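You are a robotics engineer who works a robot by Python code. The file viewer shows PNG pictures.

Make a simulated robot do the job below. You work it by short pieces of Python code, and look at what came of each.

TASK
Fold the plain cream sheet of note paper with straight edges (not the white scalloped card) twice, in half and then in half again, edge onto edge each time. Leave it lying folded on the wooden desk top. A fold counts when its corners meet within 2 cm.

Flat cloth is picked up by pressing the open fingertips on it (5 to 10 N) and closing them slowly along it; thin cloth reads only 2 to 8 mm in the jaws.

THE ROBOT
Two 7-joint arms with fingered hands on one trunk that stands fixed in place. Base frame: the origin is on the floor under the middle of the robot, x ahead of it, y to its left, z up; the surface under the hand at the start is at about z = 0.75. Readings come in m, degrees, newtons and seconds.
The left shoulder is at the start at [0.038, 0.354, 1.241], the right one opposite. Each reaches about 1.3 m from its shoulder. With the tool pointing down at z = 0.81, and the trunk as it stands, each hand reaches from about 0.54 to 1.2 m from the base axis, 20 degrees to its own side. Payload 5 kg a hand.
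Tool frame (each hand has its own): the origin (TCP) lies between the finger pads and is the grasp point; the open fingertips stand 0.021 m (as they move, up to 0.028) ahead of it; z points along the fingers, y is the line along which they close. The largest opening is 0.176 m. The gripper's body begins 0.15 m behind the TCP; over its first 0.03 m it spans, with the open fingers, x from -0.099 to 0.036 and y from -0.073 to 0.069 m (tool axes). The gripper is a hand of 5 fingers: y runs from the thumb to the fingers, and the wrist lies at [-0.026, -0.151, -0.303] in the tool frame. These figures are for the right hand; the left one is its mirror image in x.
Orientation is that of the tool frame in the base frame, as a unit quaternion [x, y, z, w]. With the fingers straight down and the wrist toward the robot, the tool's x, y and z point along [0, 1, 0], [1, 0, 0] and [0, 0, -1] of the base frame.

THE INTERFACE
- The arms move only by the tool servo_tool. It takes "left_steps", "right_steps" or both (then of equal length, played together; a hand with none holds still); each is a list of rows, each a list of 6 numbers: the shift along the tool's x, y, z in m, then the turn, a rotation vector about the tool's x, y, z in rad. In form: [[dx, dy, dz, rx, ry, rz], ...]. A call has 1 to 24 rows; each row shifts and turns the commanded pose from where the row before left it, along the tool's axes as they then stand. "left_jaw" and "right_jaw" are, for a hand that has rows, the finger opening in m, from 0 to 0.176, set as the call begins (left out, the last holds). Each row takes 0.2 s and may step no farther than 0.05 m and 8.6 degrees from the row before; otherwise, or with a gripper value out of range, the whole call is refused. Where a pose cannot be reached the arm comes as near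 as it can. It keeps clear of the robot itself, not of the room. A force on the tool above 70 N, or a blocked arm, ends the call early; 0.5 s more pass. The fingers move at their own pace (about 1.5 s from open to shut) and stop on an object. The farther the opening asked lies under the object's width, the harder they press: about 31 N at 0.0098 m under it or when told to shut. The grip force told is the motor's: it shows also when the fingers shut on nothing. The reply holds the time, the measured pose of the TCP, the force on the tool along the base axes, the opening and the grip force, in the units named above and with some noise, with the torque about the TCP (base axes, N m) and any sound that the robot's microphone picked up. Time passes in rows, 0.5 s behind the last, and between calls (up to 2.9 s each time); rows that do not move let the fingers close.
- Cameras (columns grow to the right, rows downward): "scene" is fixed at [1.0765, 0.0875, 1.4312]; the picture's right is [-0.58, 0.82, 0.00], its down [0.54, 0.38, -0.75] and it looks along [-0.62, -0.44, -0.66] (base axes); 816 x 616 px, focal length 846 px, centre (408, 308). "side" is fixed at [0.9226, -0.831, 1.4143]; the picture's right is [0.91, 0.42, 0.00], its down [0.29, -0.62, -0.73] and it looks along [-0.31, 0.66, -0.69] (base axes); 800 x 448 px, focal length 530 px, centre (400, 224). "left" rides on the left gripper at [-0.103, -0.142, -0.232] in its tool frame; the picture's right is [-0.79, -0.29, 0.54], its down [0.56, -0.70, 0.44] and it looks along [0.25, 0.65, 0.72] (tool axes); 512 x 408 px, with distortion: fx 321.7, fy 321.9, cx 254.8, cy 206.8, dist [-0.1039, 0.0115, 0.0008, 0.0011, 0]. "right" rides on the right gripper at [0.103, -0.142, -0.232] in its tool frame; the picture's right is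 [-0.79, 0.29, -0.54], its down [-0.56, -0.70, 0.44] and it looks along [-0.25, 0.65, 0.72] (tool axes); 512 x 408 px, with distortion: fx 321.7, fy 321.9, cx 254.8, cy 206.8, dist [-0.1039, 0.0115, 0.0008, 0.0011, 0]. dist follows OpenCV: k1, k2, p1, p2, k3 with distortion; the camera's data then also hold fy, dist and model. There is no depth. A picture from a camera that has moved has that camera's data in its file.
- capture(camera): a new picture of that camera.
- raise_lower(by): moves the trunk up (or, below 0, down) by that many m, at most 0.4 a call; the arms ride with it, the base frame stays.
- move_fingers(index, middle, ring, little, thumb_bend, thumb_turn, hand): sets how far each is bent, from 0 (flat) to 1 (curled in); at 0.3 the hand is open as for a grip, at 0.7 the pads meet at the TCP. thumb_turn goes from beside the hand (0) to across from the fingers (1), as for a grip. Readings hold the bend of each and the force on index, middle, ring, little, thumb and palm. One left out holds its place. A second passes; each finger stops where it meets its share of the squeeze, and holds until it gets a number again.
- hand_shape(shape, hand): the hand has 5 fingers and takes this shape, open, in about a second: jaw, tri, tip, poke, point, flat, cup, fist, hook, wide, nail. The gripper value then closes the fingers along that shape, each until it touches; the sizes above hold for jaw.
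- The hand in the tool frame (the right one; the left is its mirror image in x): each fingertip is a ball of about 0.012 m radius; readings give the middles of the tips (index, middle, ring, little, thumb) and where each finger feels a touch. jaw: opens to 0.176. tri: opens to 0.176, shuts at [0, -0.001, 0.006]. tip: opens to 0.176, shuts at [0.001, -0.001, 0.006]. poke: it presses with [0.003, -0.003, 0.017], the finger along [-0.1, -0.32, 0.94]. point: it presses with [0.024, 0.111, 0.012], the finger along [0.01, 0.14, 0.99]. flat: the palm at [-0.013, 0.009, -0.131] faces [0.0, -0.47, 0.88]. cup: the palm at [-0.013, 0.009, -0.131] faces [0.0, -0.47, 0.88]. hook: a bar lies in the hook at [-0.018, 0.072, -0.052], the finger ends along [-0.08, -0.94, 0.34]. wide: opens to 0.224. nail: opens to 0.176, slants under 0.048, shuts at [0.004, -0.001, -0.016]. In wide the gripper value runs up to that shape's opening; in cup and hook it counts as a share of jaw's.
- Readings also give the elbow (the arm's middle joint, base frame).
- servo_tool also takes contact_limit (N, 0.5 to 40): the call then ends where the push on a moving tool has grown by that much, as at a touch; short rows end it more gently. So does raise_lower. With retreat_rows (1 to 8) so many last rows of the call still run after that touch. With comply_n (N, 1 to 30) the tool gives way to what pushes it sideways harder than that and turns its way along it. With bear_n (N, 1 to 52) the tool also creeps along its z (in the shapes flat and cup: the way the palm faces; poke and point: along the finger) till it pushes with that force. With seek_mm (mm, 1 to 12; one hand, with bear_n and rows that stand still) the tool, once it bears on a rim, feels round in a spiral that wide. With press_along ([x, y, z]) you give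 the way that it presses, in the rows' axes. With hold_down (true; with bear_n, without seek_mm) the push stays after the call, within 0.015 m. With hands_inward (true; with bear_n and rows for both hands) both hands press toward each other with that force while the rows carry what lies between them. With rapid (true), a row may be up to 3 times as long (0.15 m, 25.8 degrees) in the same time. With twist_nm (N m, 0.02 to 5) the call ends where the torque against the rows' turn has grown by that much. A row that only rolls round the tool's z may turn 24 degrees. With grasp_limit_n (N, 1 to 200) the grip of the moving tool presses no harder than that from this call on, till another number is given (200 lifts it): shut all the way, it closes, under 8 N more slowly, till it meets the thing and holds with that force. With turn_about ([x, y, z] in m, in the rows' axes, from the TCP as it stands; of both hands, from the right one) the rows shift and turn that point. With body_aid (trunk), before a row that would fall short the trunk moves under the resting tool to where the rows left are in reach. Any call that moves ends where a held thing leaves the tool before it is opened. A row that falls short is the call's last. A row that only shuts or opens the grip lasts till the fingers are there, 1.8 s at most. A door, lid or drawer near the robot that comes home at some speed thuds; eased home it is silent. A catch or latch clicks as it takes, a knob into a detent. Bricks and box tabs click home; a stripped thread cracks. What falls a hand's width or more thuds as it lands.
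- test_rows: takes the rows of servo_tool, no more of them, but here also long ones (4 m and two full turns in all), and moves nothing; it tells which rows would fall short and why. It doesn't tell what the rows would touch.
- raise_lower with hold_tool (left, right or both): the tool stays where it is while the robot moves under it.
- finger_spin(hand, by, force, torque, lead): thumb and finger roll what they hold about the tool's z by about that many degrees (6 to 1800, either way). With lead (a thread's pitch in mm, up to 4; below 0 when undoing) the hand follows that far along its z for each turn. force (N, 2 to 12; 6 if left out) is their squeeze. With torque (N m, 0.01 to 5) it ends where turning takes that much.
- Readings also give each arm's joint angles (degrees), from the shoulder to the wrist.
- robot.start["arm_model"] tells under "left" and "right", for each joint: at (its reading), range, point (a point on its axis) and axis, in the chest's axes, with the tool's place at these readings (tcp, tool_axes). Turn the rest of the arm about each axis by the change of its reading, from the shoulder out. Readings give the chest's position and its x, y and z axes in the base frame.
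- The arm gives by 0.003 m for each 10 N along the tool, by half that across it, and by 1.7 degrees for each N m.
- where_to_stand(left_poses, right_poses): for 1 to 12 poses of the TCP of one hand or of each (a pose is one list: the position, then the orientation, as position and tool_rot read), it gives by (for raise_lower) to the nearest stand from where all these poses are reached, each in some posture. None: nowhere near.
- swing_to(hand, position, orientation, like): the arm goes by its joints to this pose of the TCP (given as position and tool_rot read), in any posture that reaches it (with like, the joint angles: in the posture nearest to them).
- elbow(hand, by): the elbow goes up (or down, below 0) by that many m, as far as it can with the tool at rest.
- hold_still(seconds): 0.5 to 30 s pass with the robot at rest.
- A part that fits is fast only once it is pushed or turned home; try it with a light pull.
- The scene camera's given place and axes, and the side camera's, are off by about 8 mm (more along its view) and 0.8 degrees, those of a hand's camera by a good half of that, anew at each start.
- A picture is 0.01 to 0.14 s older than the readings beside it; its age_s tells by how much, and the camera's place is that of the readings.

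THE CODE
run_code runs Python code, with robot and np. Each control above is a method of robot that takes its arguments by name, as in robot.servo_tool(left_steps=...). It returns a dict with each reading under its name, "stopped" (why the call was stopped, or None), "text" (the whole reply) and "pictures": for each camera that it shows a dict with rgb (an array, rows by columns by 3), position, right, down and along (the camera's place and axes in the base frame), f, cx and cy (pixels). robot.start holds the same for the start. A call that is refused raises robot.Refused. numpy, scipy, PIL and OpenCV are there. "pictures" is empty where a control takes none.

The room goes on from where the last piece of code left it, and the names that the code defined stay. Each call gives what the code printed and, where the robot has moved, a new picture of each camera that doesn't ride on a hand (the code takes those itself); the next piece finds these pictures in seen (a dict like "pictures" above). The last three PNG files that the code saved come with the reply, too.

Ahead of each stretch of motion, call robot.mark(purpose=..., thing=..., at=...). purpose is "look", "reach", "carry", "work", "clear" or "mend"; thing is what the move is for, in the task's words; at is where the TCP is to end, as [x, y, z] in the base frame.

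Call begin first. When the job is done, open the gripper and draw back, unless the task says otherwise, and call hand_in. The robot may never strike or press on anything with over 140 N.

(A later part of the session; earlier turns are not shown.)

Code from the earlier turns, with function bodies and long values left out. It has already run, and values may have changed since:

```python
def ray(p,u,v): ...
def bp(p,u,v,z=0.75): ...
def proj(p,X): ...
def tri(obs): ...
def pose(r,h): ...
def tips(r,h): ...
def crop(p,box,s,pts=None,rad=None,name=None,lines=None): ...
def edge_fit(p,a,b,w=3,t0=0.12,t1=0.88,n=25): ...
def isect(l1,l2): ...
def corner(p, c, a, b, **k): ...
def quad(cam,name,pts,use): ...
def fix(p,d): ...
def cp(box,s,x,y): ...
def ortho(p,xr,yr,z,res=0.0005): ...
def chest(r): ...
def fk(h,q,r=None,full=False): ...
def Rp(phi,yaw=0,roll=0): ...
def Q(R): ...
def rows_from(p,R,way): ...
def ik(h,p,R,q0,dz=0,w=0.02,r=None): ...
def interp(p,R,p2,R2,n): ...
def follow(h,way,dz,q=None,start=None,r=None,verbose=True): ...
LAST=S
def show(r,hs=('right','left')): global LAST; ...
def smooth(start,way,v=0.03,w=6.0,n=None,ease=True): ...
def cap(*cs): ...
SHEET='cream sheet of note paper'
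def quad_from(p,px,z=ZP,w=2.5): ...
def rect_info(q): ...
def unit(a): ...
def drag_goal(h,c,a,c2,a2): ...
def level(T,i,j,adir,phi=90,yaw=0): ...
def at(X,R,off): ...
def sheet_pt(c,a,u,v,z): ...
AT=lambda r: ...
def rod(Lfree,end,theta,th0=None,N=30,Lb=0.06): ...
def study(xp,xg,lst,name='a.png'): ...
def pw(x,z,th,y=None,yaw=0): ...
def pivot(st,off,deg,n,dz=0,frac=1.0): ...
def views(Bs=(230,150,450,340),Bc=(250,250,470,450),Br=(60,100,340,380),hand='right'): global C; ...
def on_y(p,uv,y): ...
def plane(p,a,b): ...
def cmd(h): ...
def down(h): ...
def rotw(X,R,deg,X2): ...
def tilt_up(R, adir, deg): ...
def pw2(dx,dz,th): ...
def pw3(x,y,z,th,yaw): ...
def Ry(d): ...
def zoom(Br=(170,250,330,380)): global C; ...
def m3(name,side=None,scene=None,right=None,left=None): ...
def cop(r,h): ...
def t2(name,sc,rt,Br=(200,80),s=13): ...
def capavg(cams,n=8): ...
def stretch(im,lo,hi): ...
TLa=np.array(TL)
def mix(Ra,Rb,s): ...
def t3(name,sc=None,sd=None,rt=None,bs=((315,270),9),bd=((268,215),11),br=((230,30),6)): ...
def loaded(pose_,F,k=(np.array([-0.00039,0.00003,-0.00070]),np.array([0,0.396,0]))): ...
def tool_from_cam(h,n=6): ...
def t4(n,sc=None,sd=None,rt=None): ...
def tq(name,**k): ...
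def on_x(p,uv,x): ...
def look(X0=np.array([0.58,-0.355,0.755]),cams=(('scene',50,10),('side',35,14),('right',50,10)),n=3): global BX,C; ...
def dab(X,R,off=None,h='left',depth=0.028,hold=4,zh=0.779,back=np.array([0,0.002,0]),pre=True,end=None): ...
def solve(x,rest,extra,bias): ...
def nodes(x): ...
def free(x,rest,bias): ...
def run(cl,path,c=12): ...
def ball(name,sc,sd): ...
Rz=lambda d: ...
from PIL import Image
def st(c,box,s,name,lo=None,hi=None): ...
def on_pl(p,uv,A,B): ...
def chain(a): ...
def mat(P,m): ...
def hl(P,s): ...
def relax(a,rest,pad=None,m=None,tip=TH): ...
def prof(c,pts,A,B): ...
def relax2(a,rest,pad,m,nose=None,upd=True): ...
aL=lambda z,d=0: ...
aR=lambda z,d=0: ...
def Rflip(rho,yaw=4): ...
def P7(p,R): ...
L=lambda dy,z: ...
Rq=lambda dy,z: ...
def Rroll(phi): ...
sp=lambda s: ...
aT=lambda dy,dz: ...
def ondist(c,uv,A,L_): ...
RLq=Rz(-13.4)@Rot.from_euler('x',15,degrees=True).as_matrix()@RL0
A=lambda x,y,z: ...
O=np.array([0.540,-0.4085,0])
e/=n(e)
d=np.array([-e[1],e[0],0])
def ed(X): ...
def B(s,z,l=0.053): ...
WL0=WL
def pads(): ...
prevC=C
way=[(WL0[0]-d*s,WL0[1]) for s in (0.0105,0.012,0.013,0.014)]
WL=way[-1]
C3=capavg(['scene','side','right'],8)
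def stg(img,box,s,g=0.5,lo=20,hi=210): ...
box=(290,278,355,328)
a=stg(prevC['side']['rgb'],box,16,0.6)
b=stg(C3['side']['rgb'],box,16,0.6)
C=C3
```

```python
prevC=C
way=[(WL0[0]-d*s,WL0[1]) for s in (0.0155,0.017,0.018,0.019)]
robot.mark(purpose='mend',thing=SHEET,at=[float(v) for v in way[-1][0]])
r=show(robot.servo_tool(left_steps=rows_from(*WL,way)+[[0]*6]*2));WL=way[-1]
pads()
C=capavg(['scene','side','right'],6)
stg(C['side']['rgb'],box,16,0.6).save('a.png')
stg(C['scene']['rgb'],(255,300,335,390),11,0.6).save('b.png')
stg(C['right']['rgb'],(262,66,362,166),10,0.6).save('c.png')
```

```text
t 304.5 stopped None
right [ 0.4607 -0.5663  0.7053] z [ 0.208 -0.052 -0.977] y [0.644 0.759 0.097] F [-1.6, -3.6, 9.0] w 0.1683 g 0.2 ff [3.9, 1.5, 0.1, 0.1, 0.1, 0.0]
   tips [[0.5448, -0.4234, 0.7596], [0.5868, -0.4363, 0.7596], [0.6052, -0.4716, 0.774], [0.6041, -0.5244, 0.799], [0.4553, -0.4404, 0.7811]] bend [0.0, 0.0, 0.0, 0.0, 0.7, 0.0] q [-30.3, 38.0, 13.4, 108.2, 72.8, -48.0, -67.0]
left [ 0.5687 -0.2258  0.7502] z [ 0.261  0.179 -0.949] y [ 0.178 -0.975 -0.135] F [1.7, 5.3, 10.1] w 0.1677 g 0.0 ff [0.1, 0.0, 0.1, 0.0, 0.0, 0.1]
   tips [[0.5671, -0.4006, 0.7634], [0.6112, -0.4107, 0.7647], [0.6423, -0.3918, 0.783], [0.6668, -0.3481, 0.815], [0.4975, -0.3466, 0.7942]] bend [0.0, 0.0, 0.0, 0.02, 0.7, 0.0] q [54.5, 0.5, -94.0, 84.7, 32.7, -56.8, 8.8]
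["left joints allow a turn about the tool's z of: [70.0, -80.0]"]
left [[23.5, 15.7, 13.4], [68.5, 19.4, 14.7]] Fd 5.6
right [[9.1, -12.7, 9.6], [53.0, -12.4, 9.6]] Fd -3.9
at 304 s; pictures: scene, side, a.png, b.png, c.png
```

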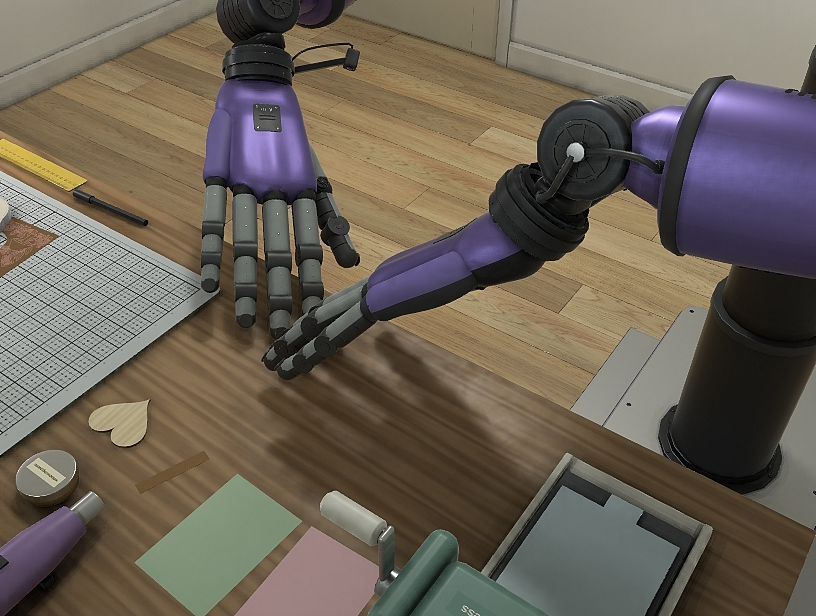

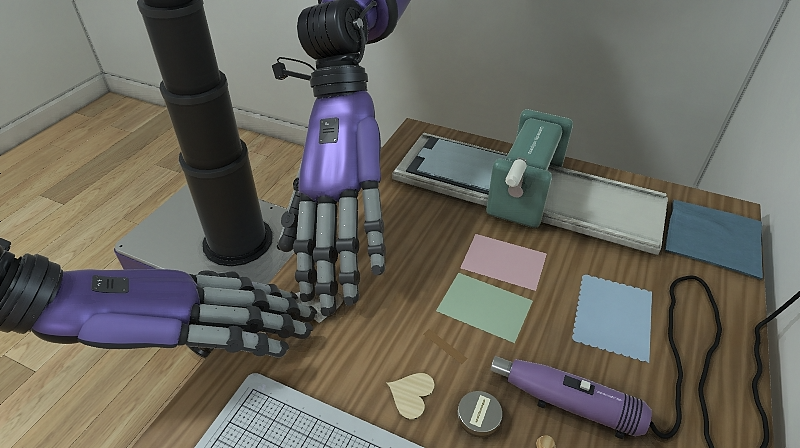

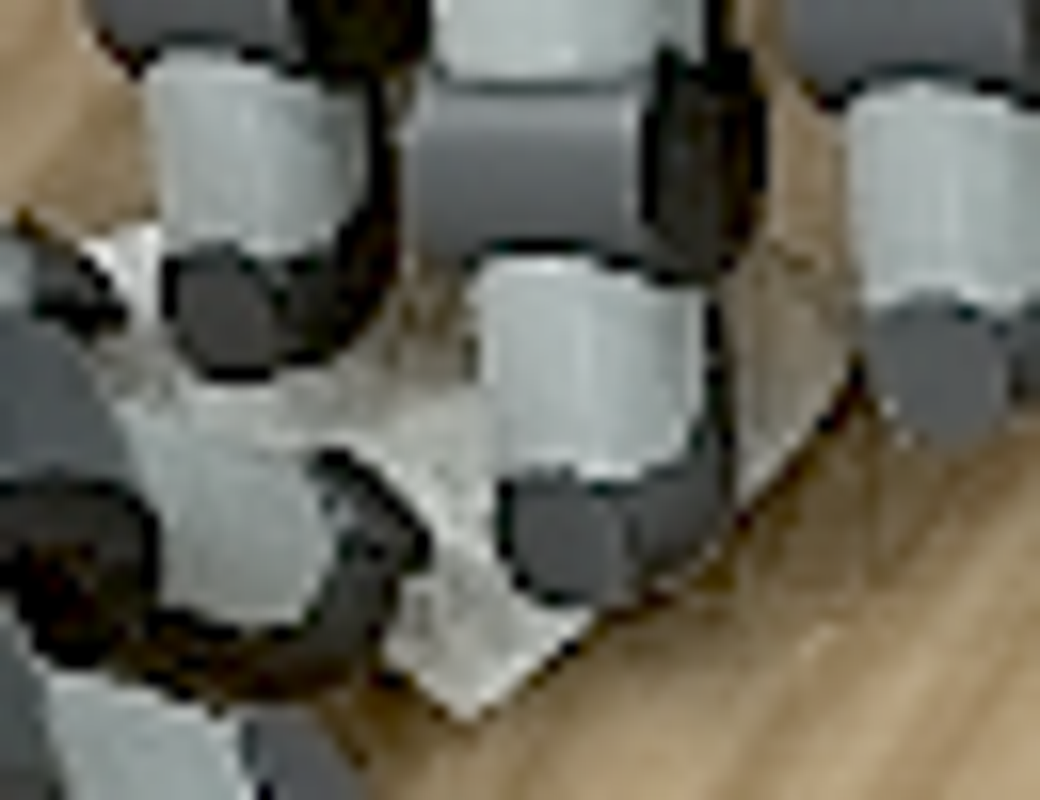

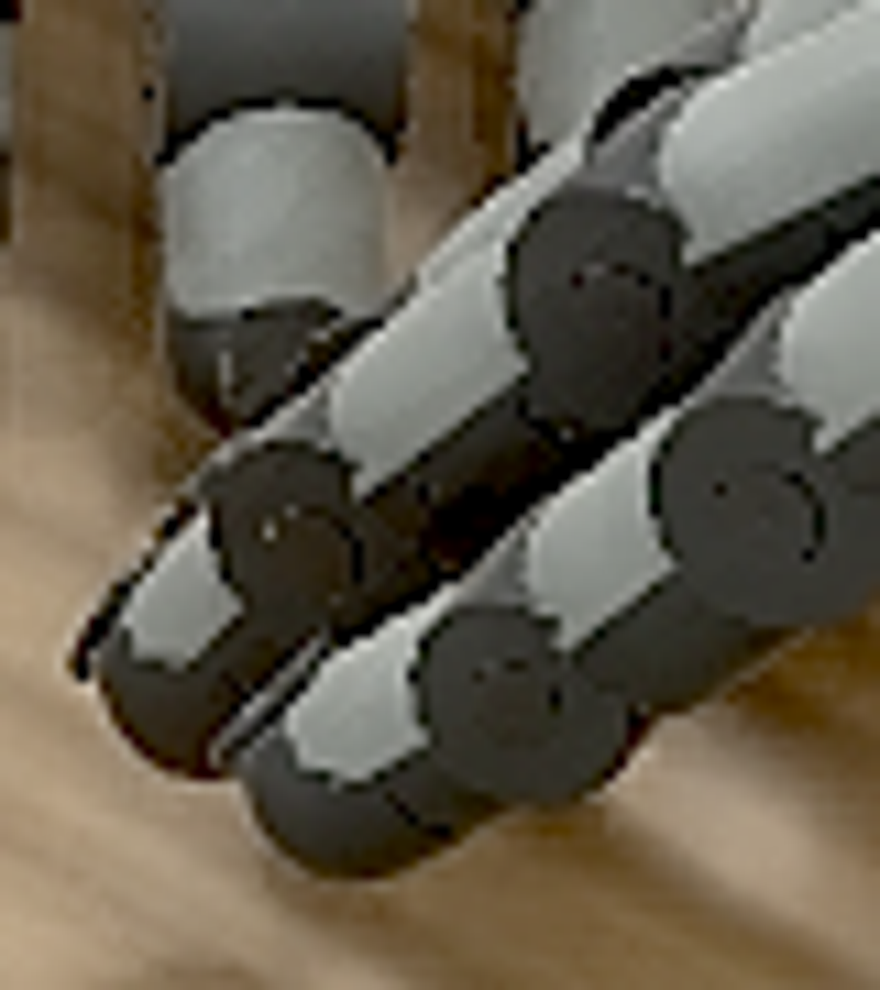

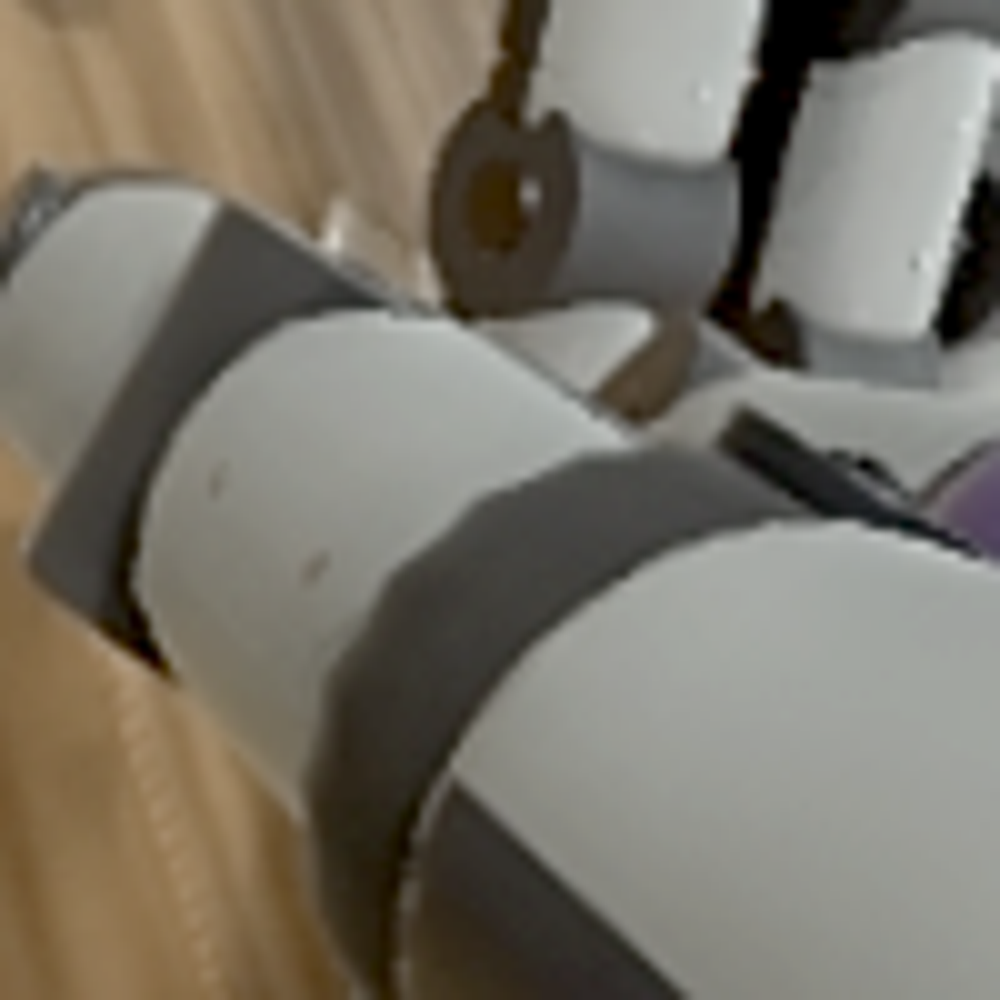

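```python
def on_e(c,uv,l):
    o,dr=ray(c,*uv);t=(l-(o-O)@e)/(dr@e);return o+dr*t
sb=((290,278),16)
for z in (0.751,0.752,0.753,0.755):
    print(z,'cross',ed(bp(C['side'],*cp(*sb,468,720),z)),'nose pt',ed(bp(C['side'],*cp(*sb,385,660),z)),'eL',ed(bp(C['side'],*cp(*sb,858,335),z)))
print('state 3 on plane e=71')
for uv in [(508,657),(590,568),(620,578),(700,520),(790,440),(895,290)]: print(uv,ed(on_e(prevC['side'],cp(*sb,*uv),0.0712)))
print('state 4 on plane e=71')
for uv in [(468,720),(590,622),(740,510),(858,350)]: print(uv,ed(on_e(C['side'],cp(*sb,*uv),0.0712)))
print('open side, state 3')
for l in (0,0.0045):
  for uv in [(85,243),(120,208),(160,205),(205,185)]: print(l,uv,ed(on_e(prevC['side'],cp(*sb,*uv),l)))
print('open side state 4')
for uv in [(85,245),(125,235),(160,225)]: print(uv,ed(on_e(C['side'],cp(*sb,*uv),0)))
print(ed(WL[0]+WL[1]@TLa[0]),ed(WL[0]+WL[1]@TLa[1]))
```

```text
0.751 cross [71.8 -5.8  1. ] nose pt [60.6 -6.5  1. ] eL [65.5 51.   1. ]
0.752 cross [72.4 -6.3  2. ] nose pt [61.2 -6.9  2. ] eL [66.1 50.5  2. ]
0.753 cross [73.  -6.7  3. ] nose pt [61.9 -7.3  3. ] eL [66.7 50.   3. ]
0.755 cross [74.3 -7.5  5. ] nose pt [63.2 -8.2  5. ] eL [68. 49.  5.]
state 3 on plane e=71
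(508, 657) [71.2  0.2  4.4]
(590, 568) [71.2 11.   7.5]
(620, 578) [71.2 14.3  2.8]
(700, 520) [71.2 24.6  1.8]
(790, 440) [71.2 36.6  2.9]
(895, 290) [71.2 51.6 12.1]
state 4 on plane e=71
(468, 720) [71.2 -5.5  0.1]
(590, 622) [71.2 10.1  0. ]
(740, 510) [71.2 29.5 -1.3]
(858, 350) [71.2 46.2  7.9]
open side, state 3
0 (85, 243) [0.  7.  1.6]
0 (120, 208) [-0.  11.7  2.8]
0 (160, 205) [-0.  16.3 -0.9]
0 (205, 185) [ 0.  21.8 -2.7]
0.0045 (85, 243) [4.5 4.3 7.7]
0.0045 (120, 208) [4.5 9.  8.8]
0.0045 (160, 205) [ 4.5 13.5  5.2]
0.0045 (205, 185) [ 4.5 19.   3.4]
open side state 4
(85, 245) [0.  6.9 1.3]
(125, 235) [ 0.  11.6 -1.4]
(160, 225) [-0.  15.8 -3.6]
[19.5 15.5 -3. ] [63.  18.6 -3. ]
at 304 s; pictures: none, as the robot has not moved
```

```python
RLr=Rz(-3.5)@RLq
def L(l,s,z,R=None):
    X=O+l/1000*e+s/1000*d;X[2]=0.75+z/1000;return at(X,RLr if R is None else R,TLa[0])
way=[L(21,16.5,3,RLq),L(22.5,17.5,10,RLq),L(23,19.5,16,RLq),L(21,25,19,mix(RLq,RLr,.3)),L(17.5,32,20,mix(RLq,RLr,.7)),L(14.5,37,18.5),L(13.5,38,13),L(12.5,39.3,7),L(11.7,40.4,1),L(11.3,41,-3)]
rows=rows_from(*WL,way)+[[0]*6]*2
print(robot.test_rows(left_steps=rows)['text'])
robot.mark(purpose='mend',thing=SHEET,at=[float(v) for v in way[-1][0]])
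r=show(robot.servo_tool(left_steps=rows));WL=way[-1]
pads()
C=capavg(['scene','side','right'],6)
stg(C['side']['rgb'],box,16,0.6).save('a.png')
stg(C['scene']['rgb'],(255,300,335,390),11,0.6).save('b.png')
stg(C['right']['rgb'],(262,66,362,166),10,0.6).save('c.png')
```

```text
every row is in reach
left fingertips at the last pose, as now bent (base frame): [[0.563, -0.373, 0.748], [0.606, -0.387, 0.747], [0.639, -0.372, 0.768], [0.666, -0.331, 0.802], [0.498, -0.317, 0.782]]
t 307.3 stopped None
right [ 0.4615 -0.5664  0.706 ] z [ 0.204 -0.057 -0.977] y [0.643 0.76  0.09 ] F [-0.1, 1.1, 9.1] w 0.1683 g 0.0 ff [4.6, 3.4, 0.0, 0.0, 0.1, 0.0]
   tips [[0.5458, -0.4234, 0.7598], [0.5877, -0.436, 0.7591], [0.6062, -0.4711, 0.7736], [0.6052, -0.5238, 0.7989], [0.4562, -0.4401, 0.7812]] bend [0.0, 0.0, 0.0, 0.0, 0.7, 0.0] q [-30.1, 38.0, 13.2, 108.4, 72.1, -48.2, -66.4]
left [ 0.5761 -0.2022  0.7497] z [ 0.272  0.169 -0.947] y [ 0.115 -0.983 -0.142] F [0.5, -0.6, 8.8] w 0.0 g 0.0 ff [0.1, 0.0, 0.0, 0.0, 0.0, 0.0]
   tips [[0.5644, -0.3775, 0.7617], [0.6066, -0.3895, 0.7629], [0.6389, -0.3728, 0.7813], [0.6661, -0.331, 0.8136], [0.4973, -0.3185, 0.7929]] bend [0.0, 0.0, 0.0, 0.02, 0.7, 0.0] q [55.1, 3.6, -93.8, 86.6, 35.5, -54.9, 3.6]
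["left joints allow a turn about the tool's z of: [70.0, -100.0]"]
left [[14.0, 36.9, 11.7], [57.8, 38.2, 12.9]] Fd -0.4
right [[10.0, -12.5, 9.8], [53.7, -11.8, 9.1]] Fd 1.0
at 307 s; pictures: scene, side, a.png, b.png, c.png
```

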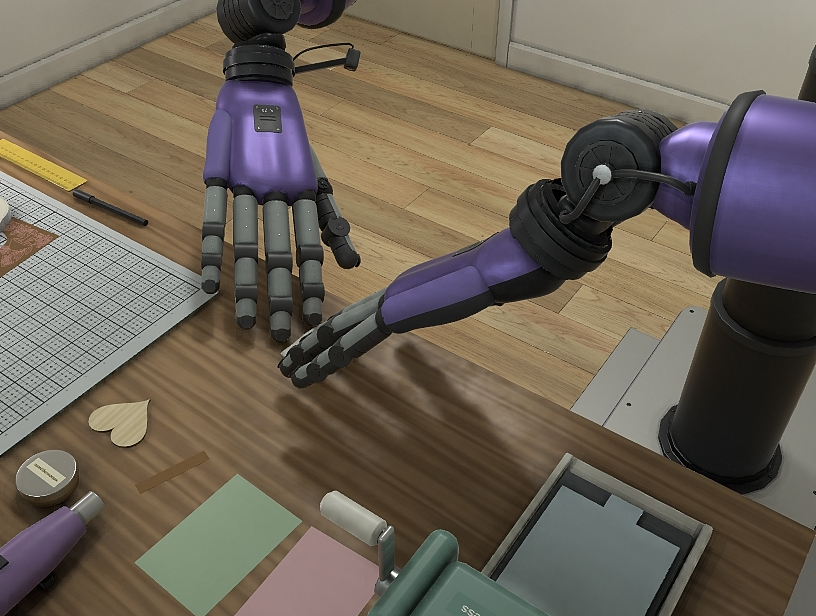

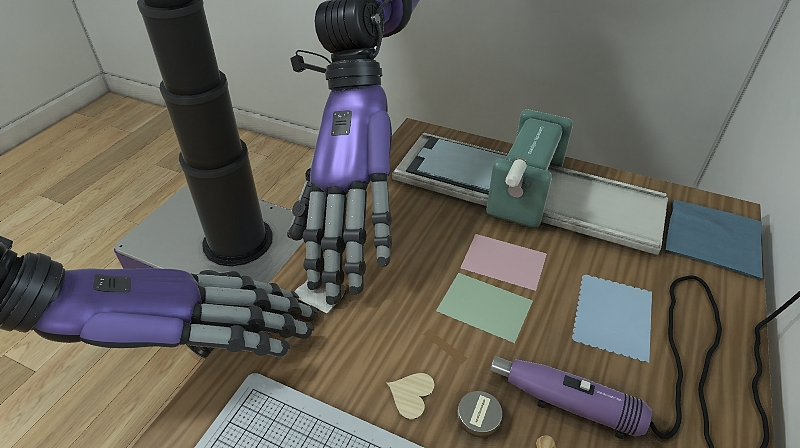

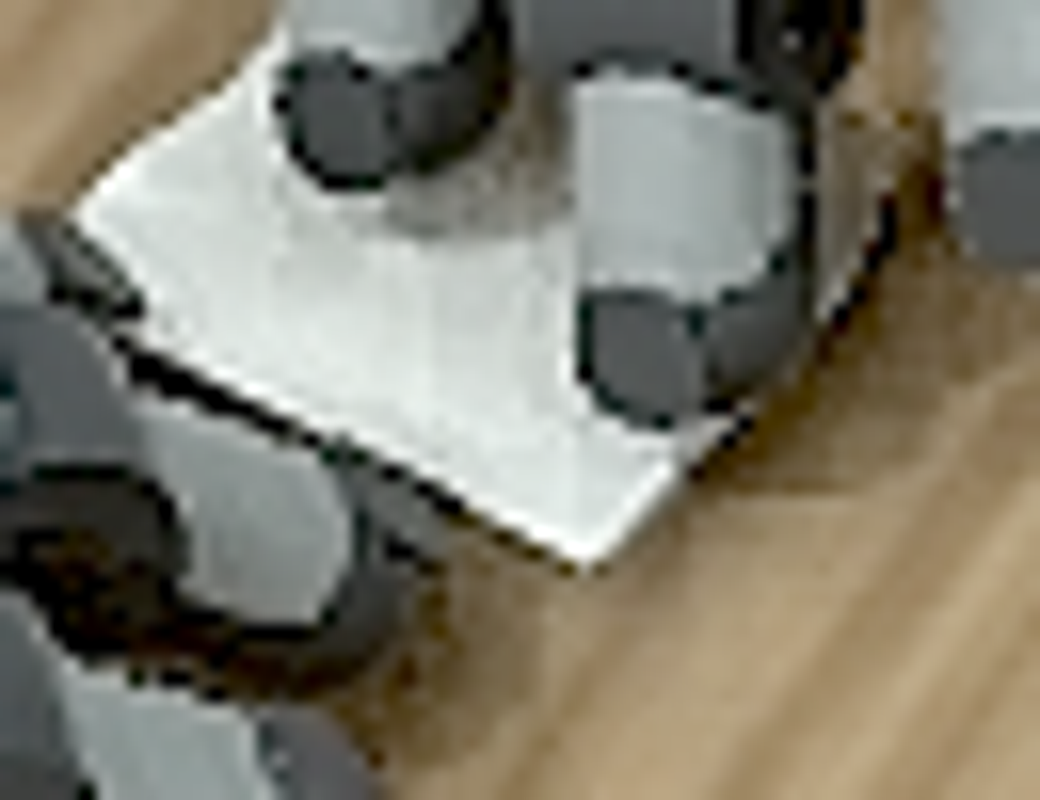

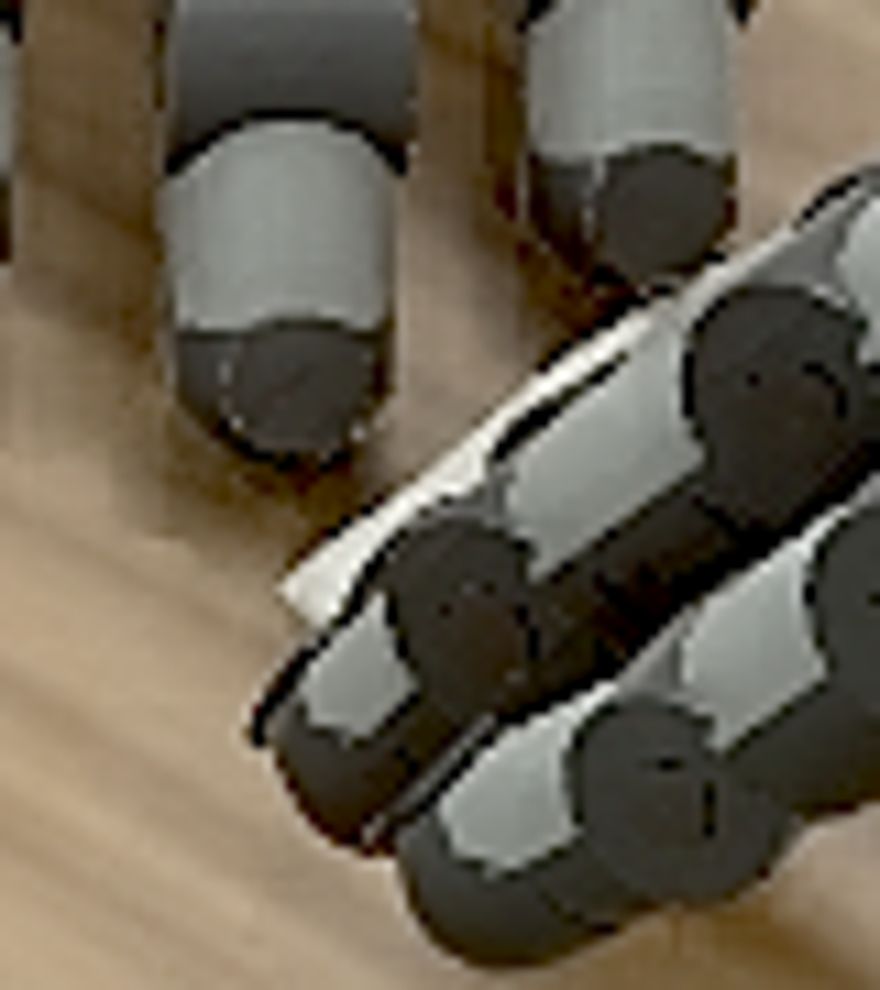

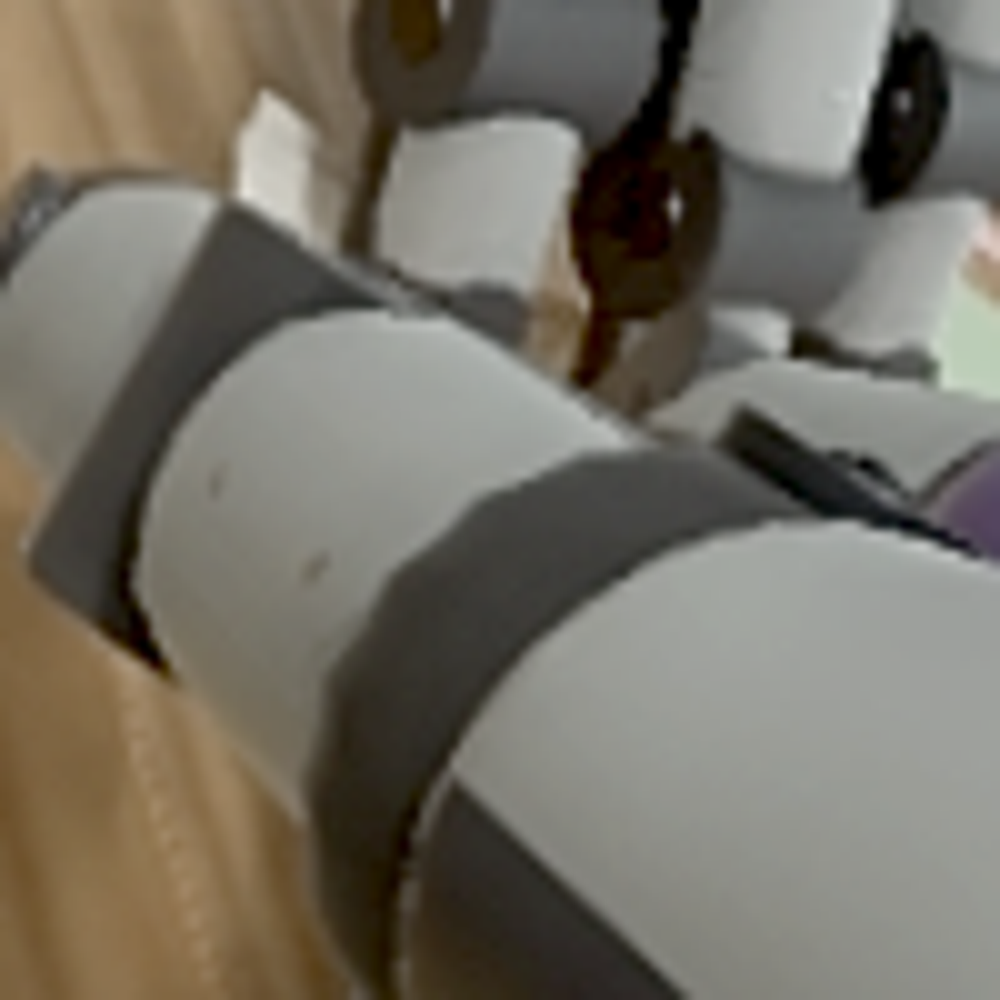

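```python
BX={'side':((290,278),16),'scene':((255,300),11),'right':((262,66),10)}
X=tq('cross',side=(590,572),scene=(278,590));print(ed(X))
for z in (0.752,0.754,0.756,0.758,0.76):
    print(z,'open',ed(bp(C['side'],*cp(*BX['side'],72,215),z)),'mid',ed(bp(C['side'],*cp(*BX['side'],300,415),z)),'b',ed(bp(C['side'],*cp(*BX['side'],145,335),z)),'eL',ed(bp(C['side'],*cp(*BX['side'],885,190),z)),'c?',ed(bp(C['right'],*cp(*BX['right'],265,90),z)))
    print('     scene line',[ed(bp(C['scene'],*cp(*BX['scene'],*uv),z)).tolist() for uv in [(278,590),(480,425),(620,325),(700,275)]])
stg(C['side']['rgb'],(285,270,355,325),14,1.0,120,205).save('a.png')
stg(C['side']['rgb'],(285,270,355,325),14,0.8,10,205).save('b.png')
```

```text
cross [ 0.6097 -0.4175  0.7536] [0.0001 0.0001]
[69.2 12.4  3.6]
0.752 open [-3.4  8.2  2. ] mid [32.8  7.   2. ] b [13.8  3.3  2. ] eL [54.7 65.   2. ] c? [ 2.4 74.2  2. ]
     scene line [[68.5, 11.0, 2.0], [38.7, 2.4, 2.0], [18.6, -1.8, 2.0], [7.4, -3.3, 2.0]]
0.754 open [-1.9  7.4  4. ] mid [34.1  6.1  4. ] b [15.2  2.4  4. ] eL [56. 64.  4.] c? [-0.8 69.4  4. ]
     scene line [[69.4, 12.8, 4.0], [39.7, 4.3, 4.0], [19.6, 0.1, 4.0], [8.5, -1.4, 4.0]]
0.756 open [-0.5  6.5  6. ] mid [35.5  5.2  6. ] b [16.7  1.5  6. ] eL [57.3 62.9  6. ] c? [-3.9 64.7  6. ]
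     scene line [[70.3, 14.7, 6.0], [40.6, 6.2, 6.0], [20.6, 1.9, 6.0], [9.5, 0.4, 6.0]]
0.758 open [1.  5.6 8. ] mid [36.9  4.4  8. ] b [18.1  0.7  8. ] eL [58.6 61.9  8. ] c? [-7.1 59.9  8. ]
     scene line [[71.2, 16.5, 8.0], [41.6, 8.0, 8.0], [21.6, 3.8, 8.0], [10.6, 2.3, 8.0]]
0.76 open [ 2.5  4.7 10. ] mid [38.3  3.5 10. ] b [19.5 -0.2 10. ] eL [59.9 60.8 10. ] c? [-10.3  55.1  10. ]
     scene line [[72.1, 18.4, 10.0], [42.6, 9.9, 10.0], [22.7, 5.7, 10.0], [11.7, 4.2, 10.0]]
at 307 s; pictures: a.png, b.png
```

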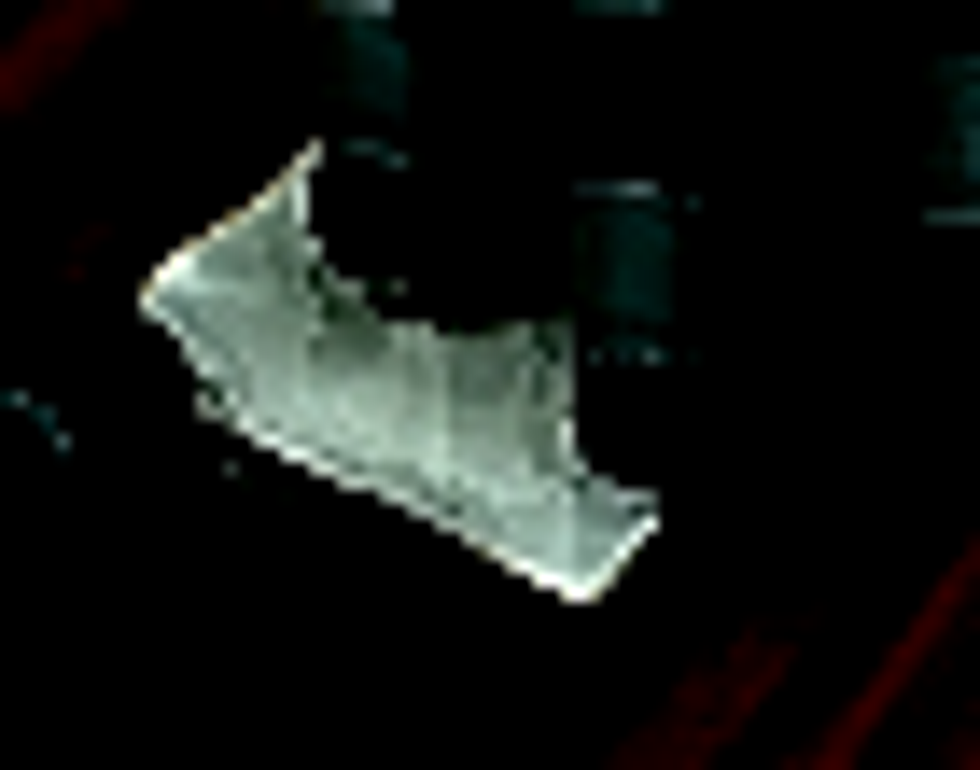

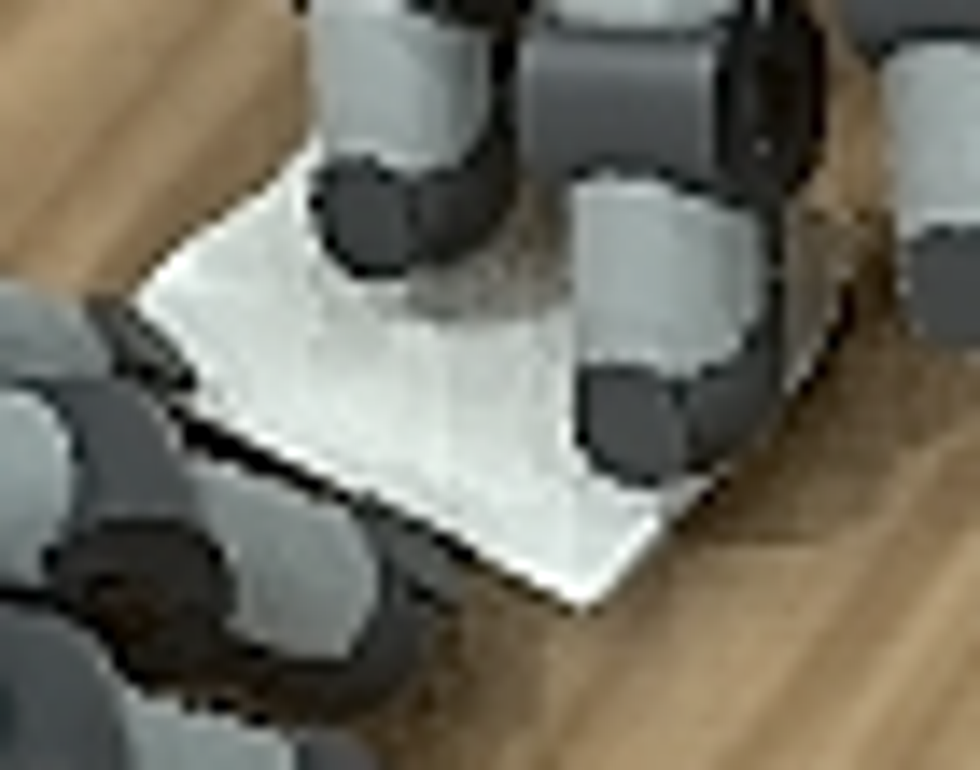

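```python
way=[L(12,40,2),L(13,38.5,8),L(14,37,14),L(14,35,21),L(14,33,29),L(14,32,38),L(14,33,48),L(14,36,57),L(14,39,62)]
rows=rows_from(*WL,way)+[[0]*6]
robot.mark(purpose='mend',thing=SHEET,at=[float(v) for v in way[-1][0]])
r=show(robot.servo_tool(left_steps=rows));WL=way[-1]
pads()
look(np.array([0.585,-0.385,0.765]),cams=(('scene',50,10),('side',35,14),('left',50,10)),n=5)
```

```text
t 309.8 stopped None
right [ 0.4617 -0.5664  0.7058] z [ 0.206 -0.056 -0.977] y [0.644 0.759 0.093] F [1.8, 0.5, 7.0] w 0.1683 g 0.0 ff [5.7, 2.5, 0.0, 0.0, 0.0, 0.0]
   tips [[0.5465, -0.4231, 0.7597], [0.5869, -0.4345, 0.7594], [0.6064, -0.4715, 0.7739], [0.6053, -0.5242, 0.7991], [0.4565, -0.4402, 0.7811]] bend [0.0, 0.0, 0.0, 0.0, 0.7, 0.0] q [-30.1, 38.0, 13.2, 108.4, 72.2, -48.1, -66.5]
left [ 0.5791 -0.2008  0.8104] z [ 0.268  0.217 -0.939] y [ 0.114 -0.975 -0.192] F [0.0, -0.5, -0.1] w 0.0 g 0.0 ff [0.1, 0.1, 0.0, 0.0, 0.0, 0.0]
   tips [[0.5675, -0.3747, 0.8128], [0.609, -0.3884, 0.8119], [0.6419, -0.3728, 0.8331], [0.6693, -0.3327, 0.8673], [0.5005, -0.3191, 0.848]] bend [0.0, 0.0, 0.0, 0.02, 0.7, 0.0] q [59.7, 2.7, -92.5, 90.2, 40.0, -62.0, 3.9]
["left joints allow a turn about the tool's z of: [80.0, -100.0]"]
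left [[16.0, 40.5, 62.8], [59.8, 40.0, 61.9]] Fd -0.5
right [[10.6, -12.0, 9.7], [52.6, -10.6, 9.4]] Fd 1.0
{'scene': ((264, 295), 10), 'side': ((287, 253), 14), 'left': ((176, 90), 10)}
at 310 s; pictures: scene, side, a.png, b.png, c.png
```

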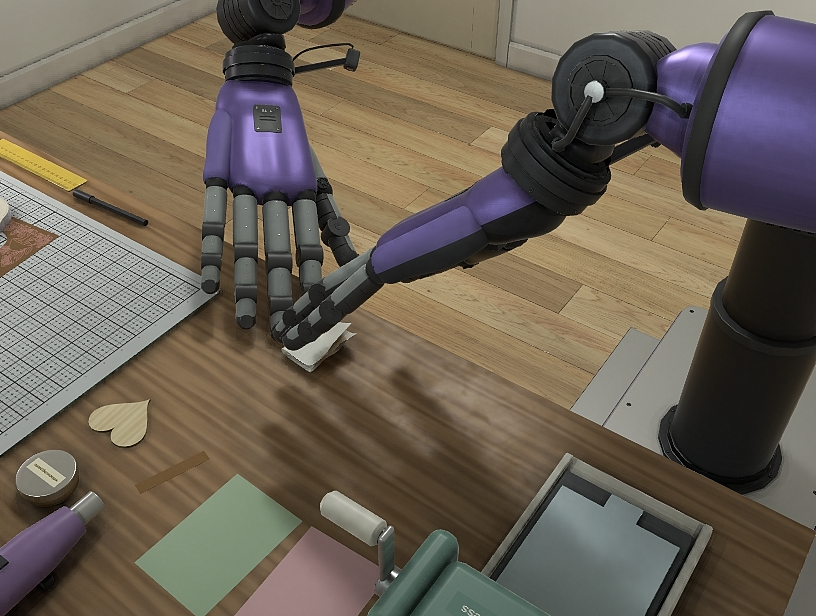

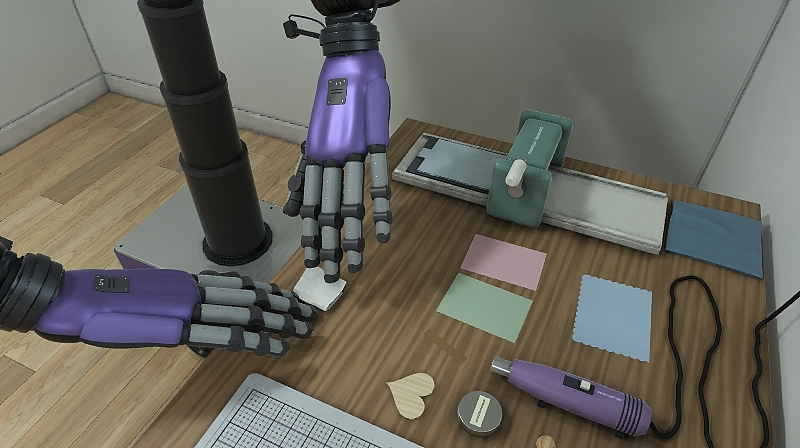

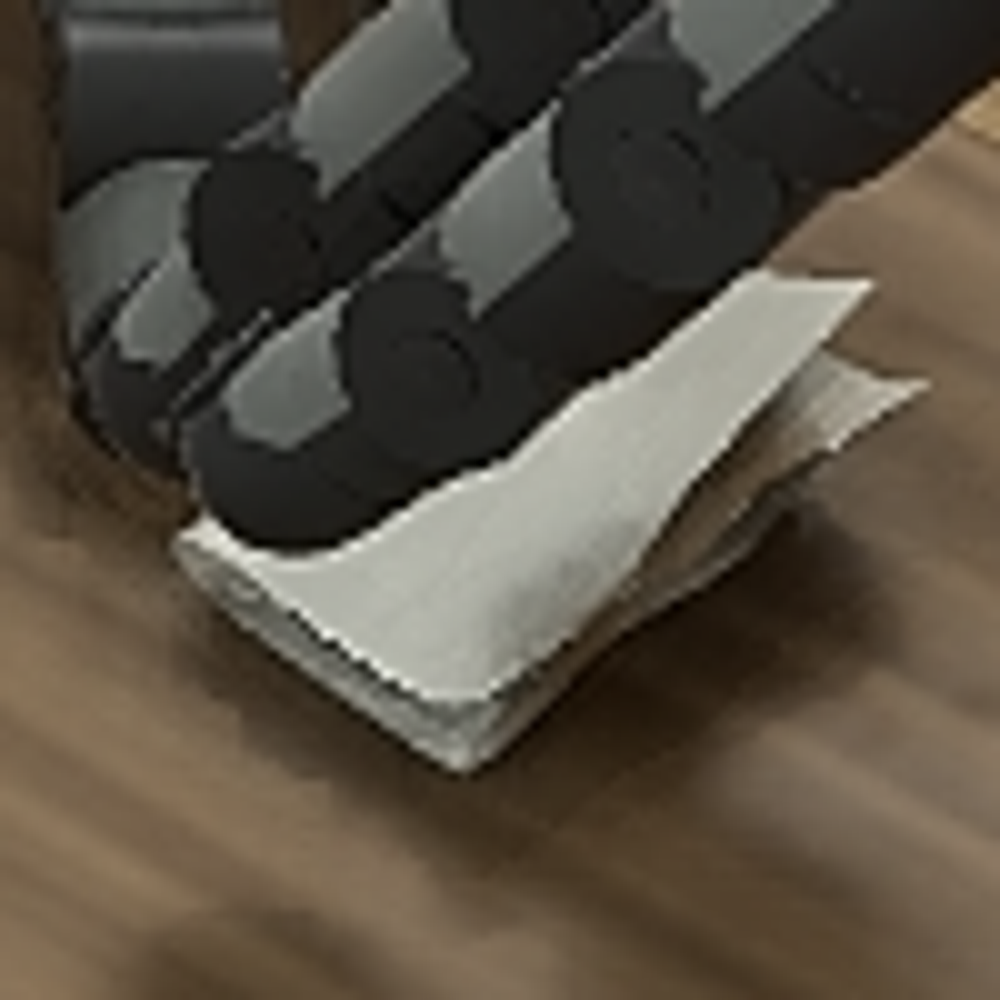

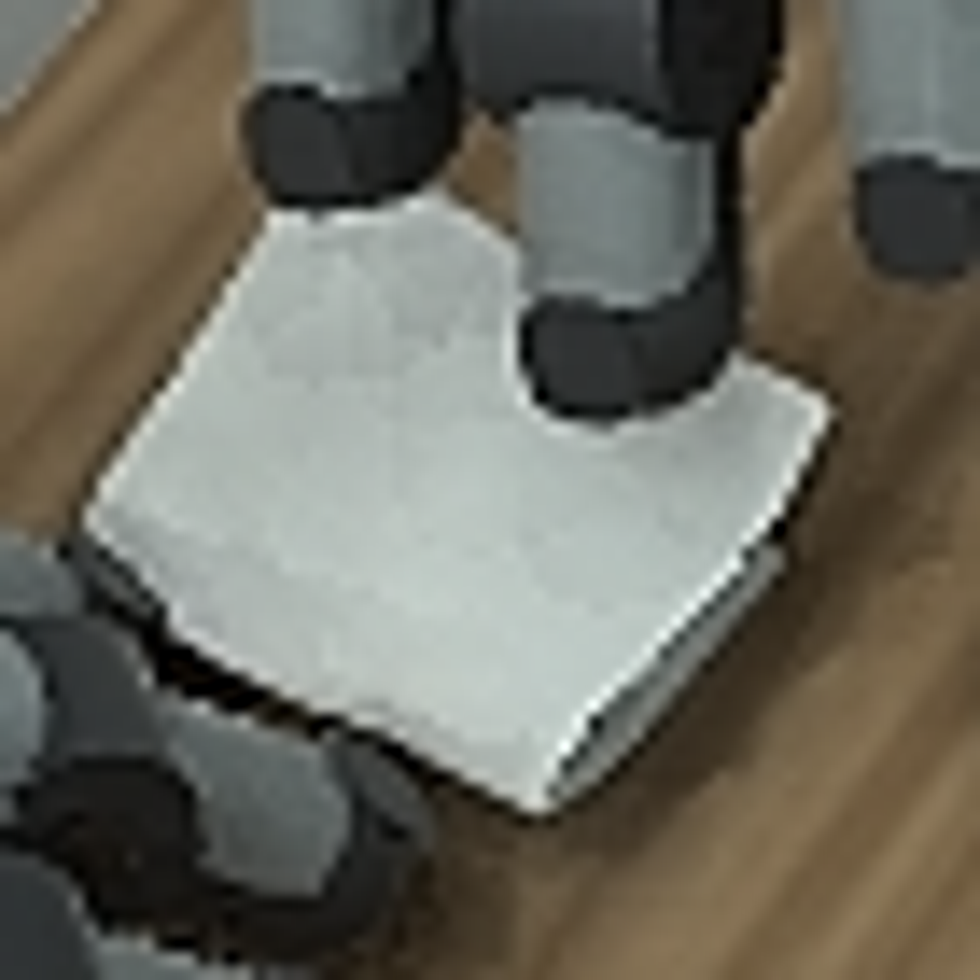

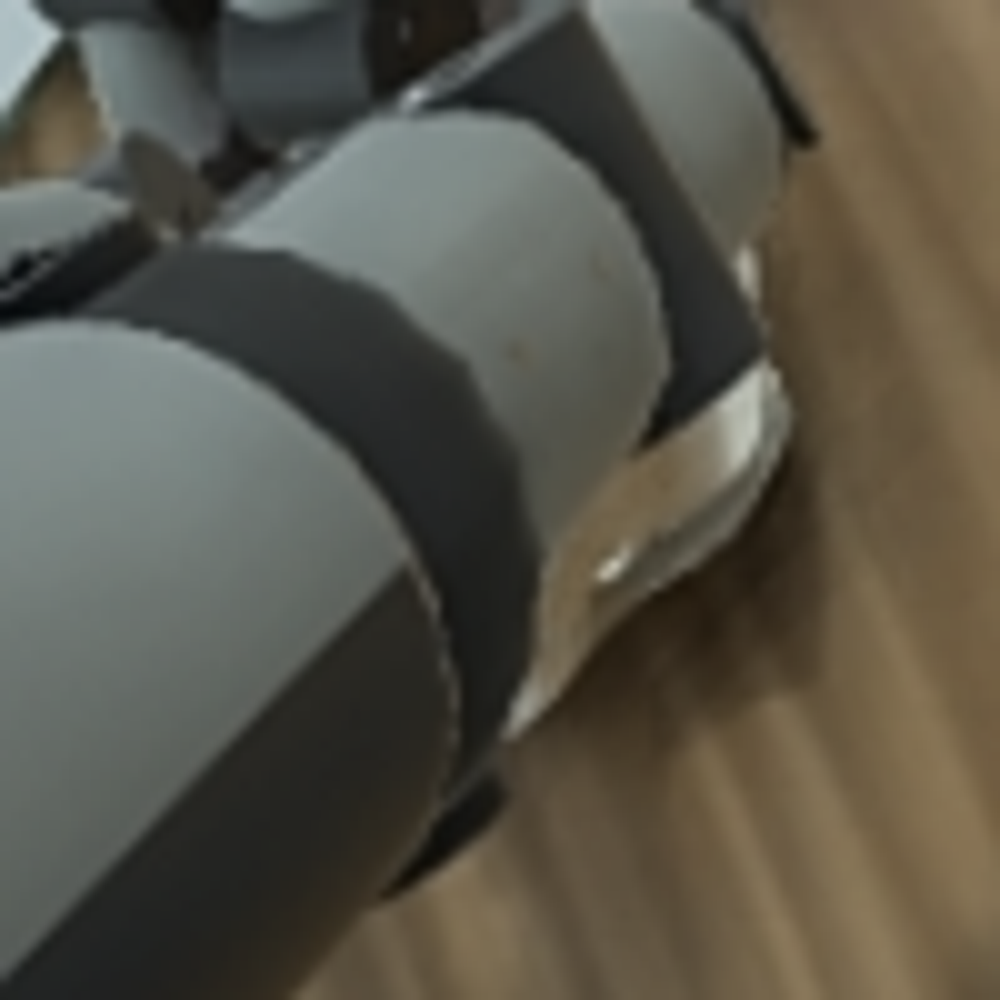

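```python
C=capavg(['scene','side','left','right'],12)
BX={'scene':((276,312),12),'side':((287,258),15),'left':((220,105),13),'right':((255,50),10)}
stg(C['scene']['rgb'],(276,312,366,382),12,0.7,15,200).save('a.png')
stg(C['right']['rgb'],(255,50,355,150),10,0.7,15,200).save('b.png')
stg(C['left']['rgb'],(220,105,270,180),13,0.7,15,200).save('c.png')
```

```text
at 310 s; pictures: a.png, b.png, c.png
```

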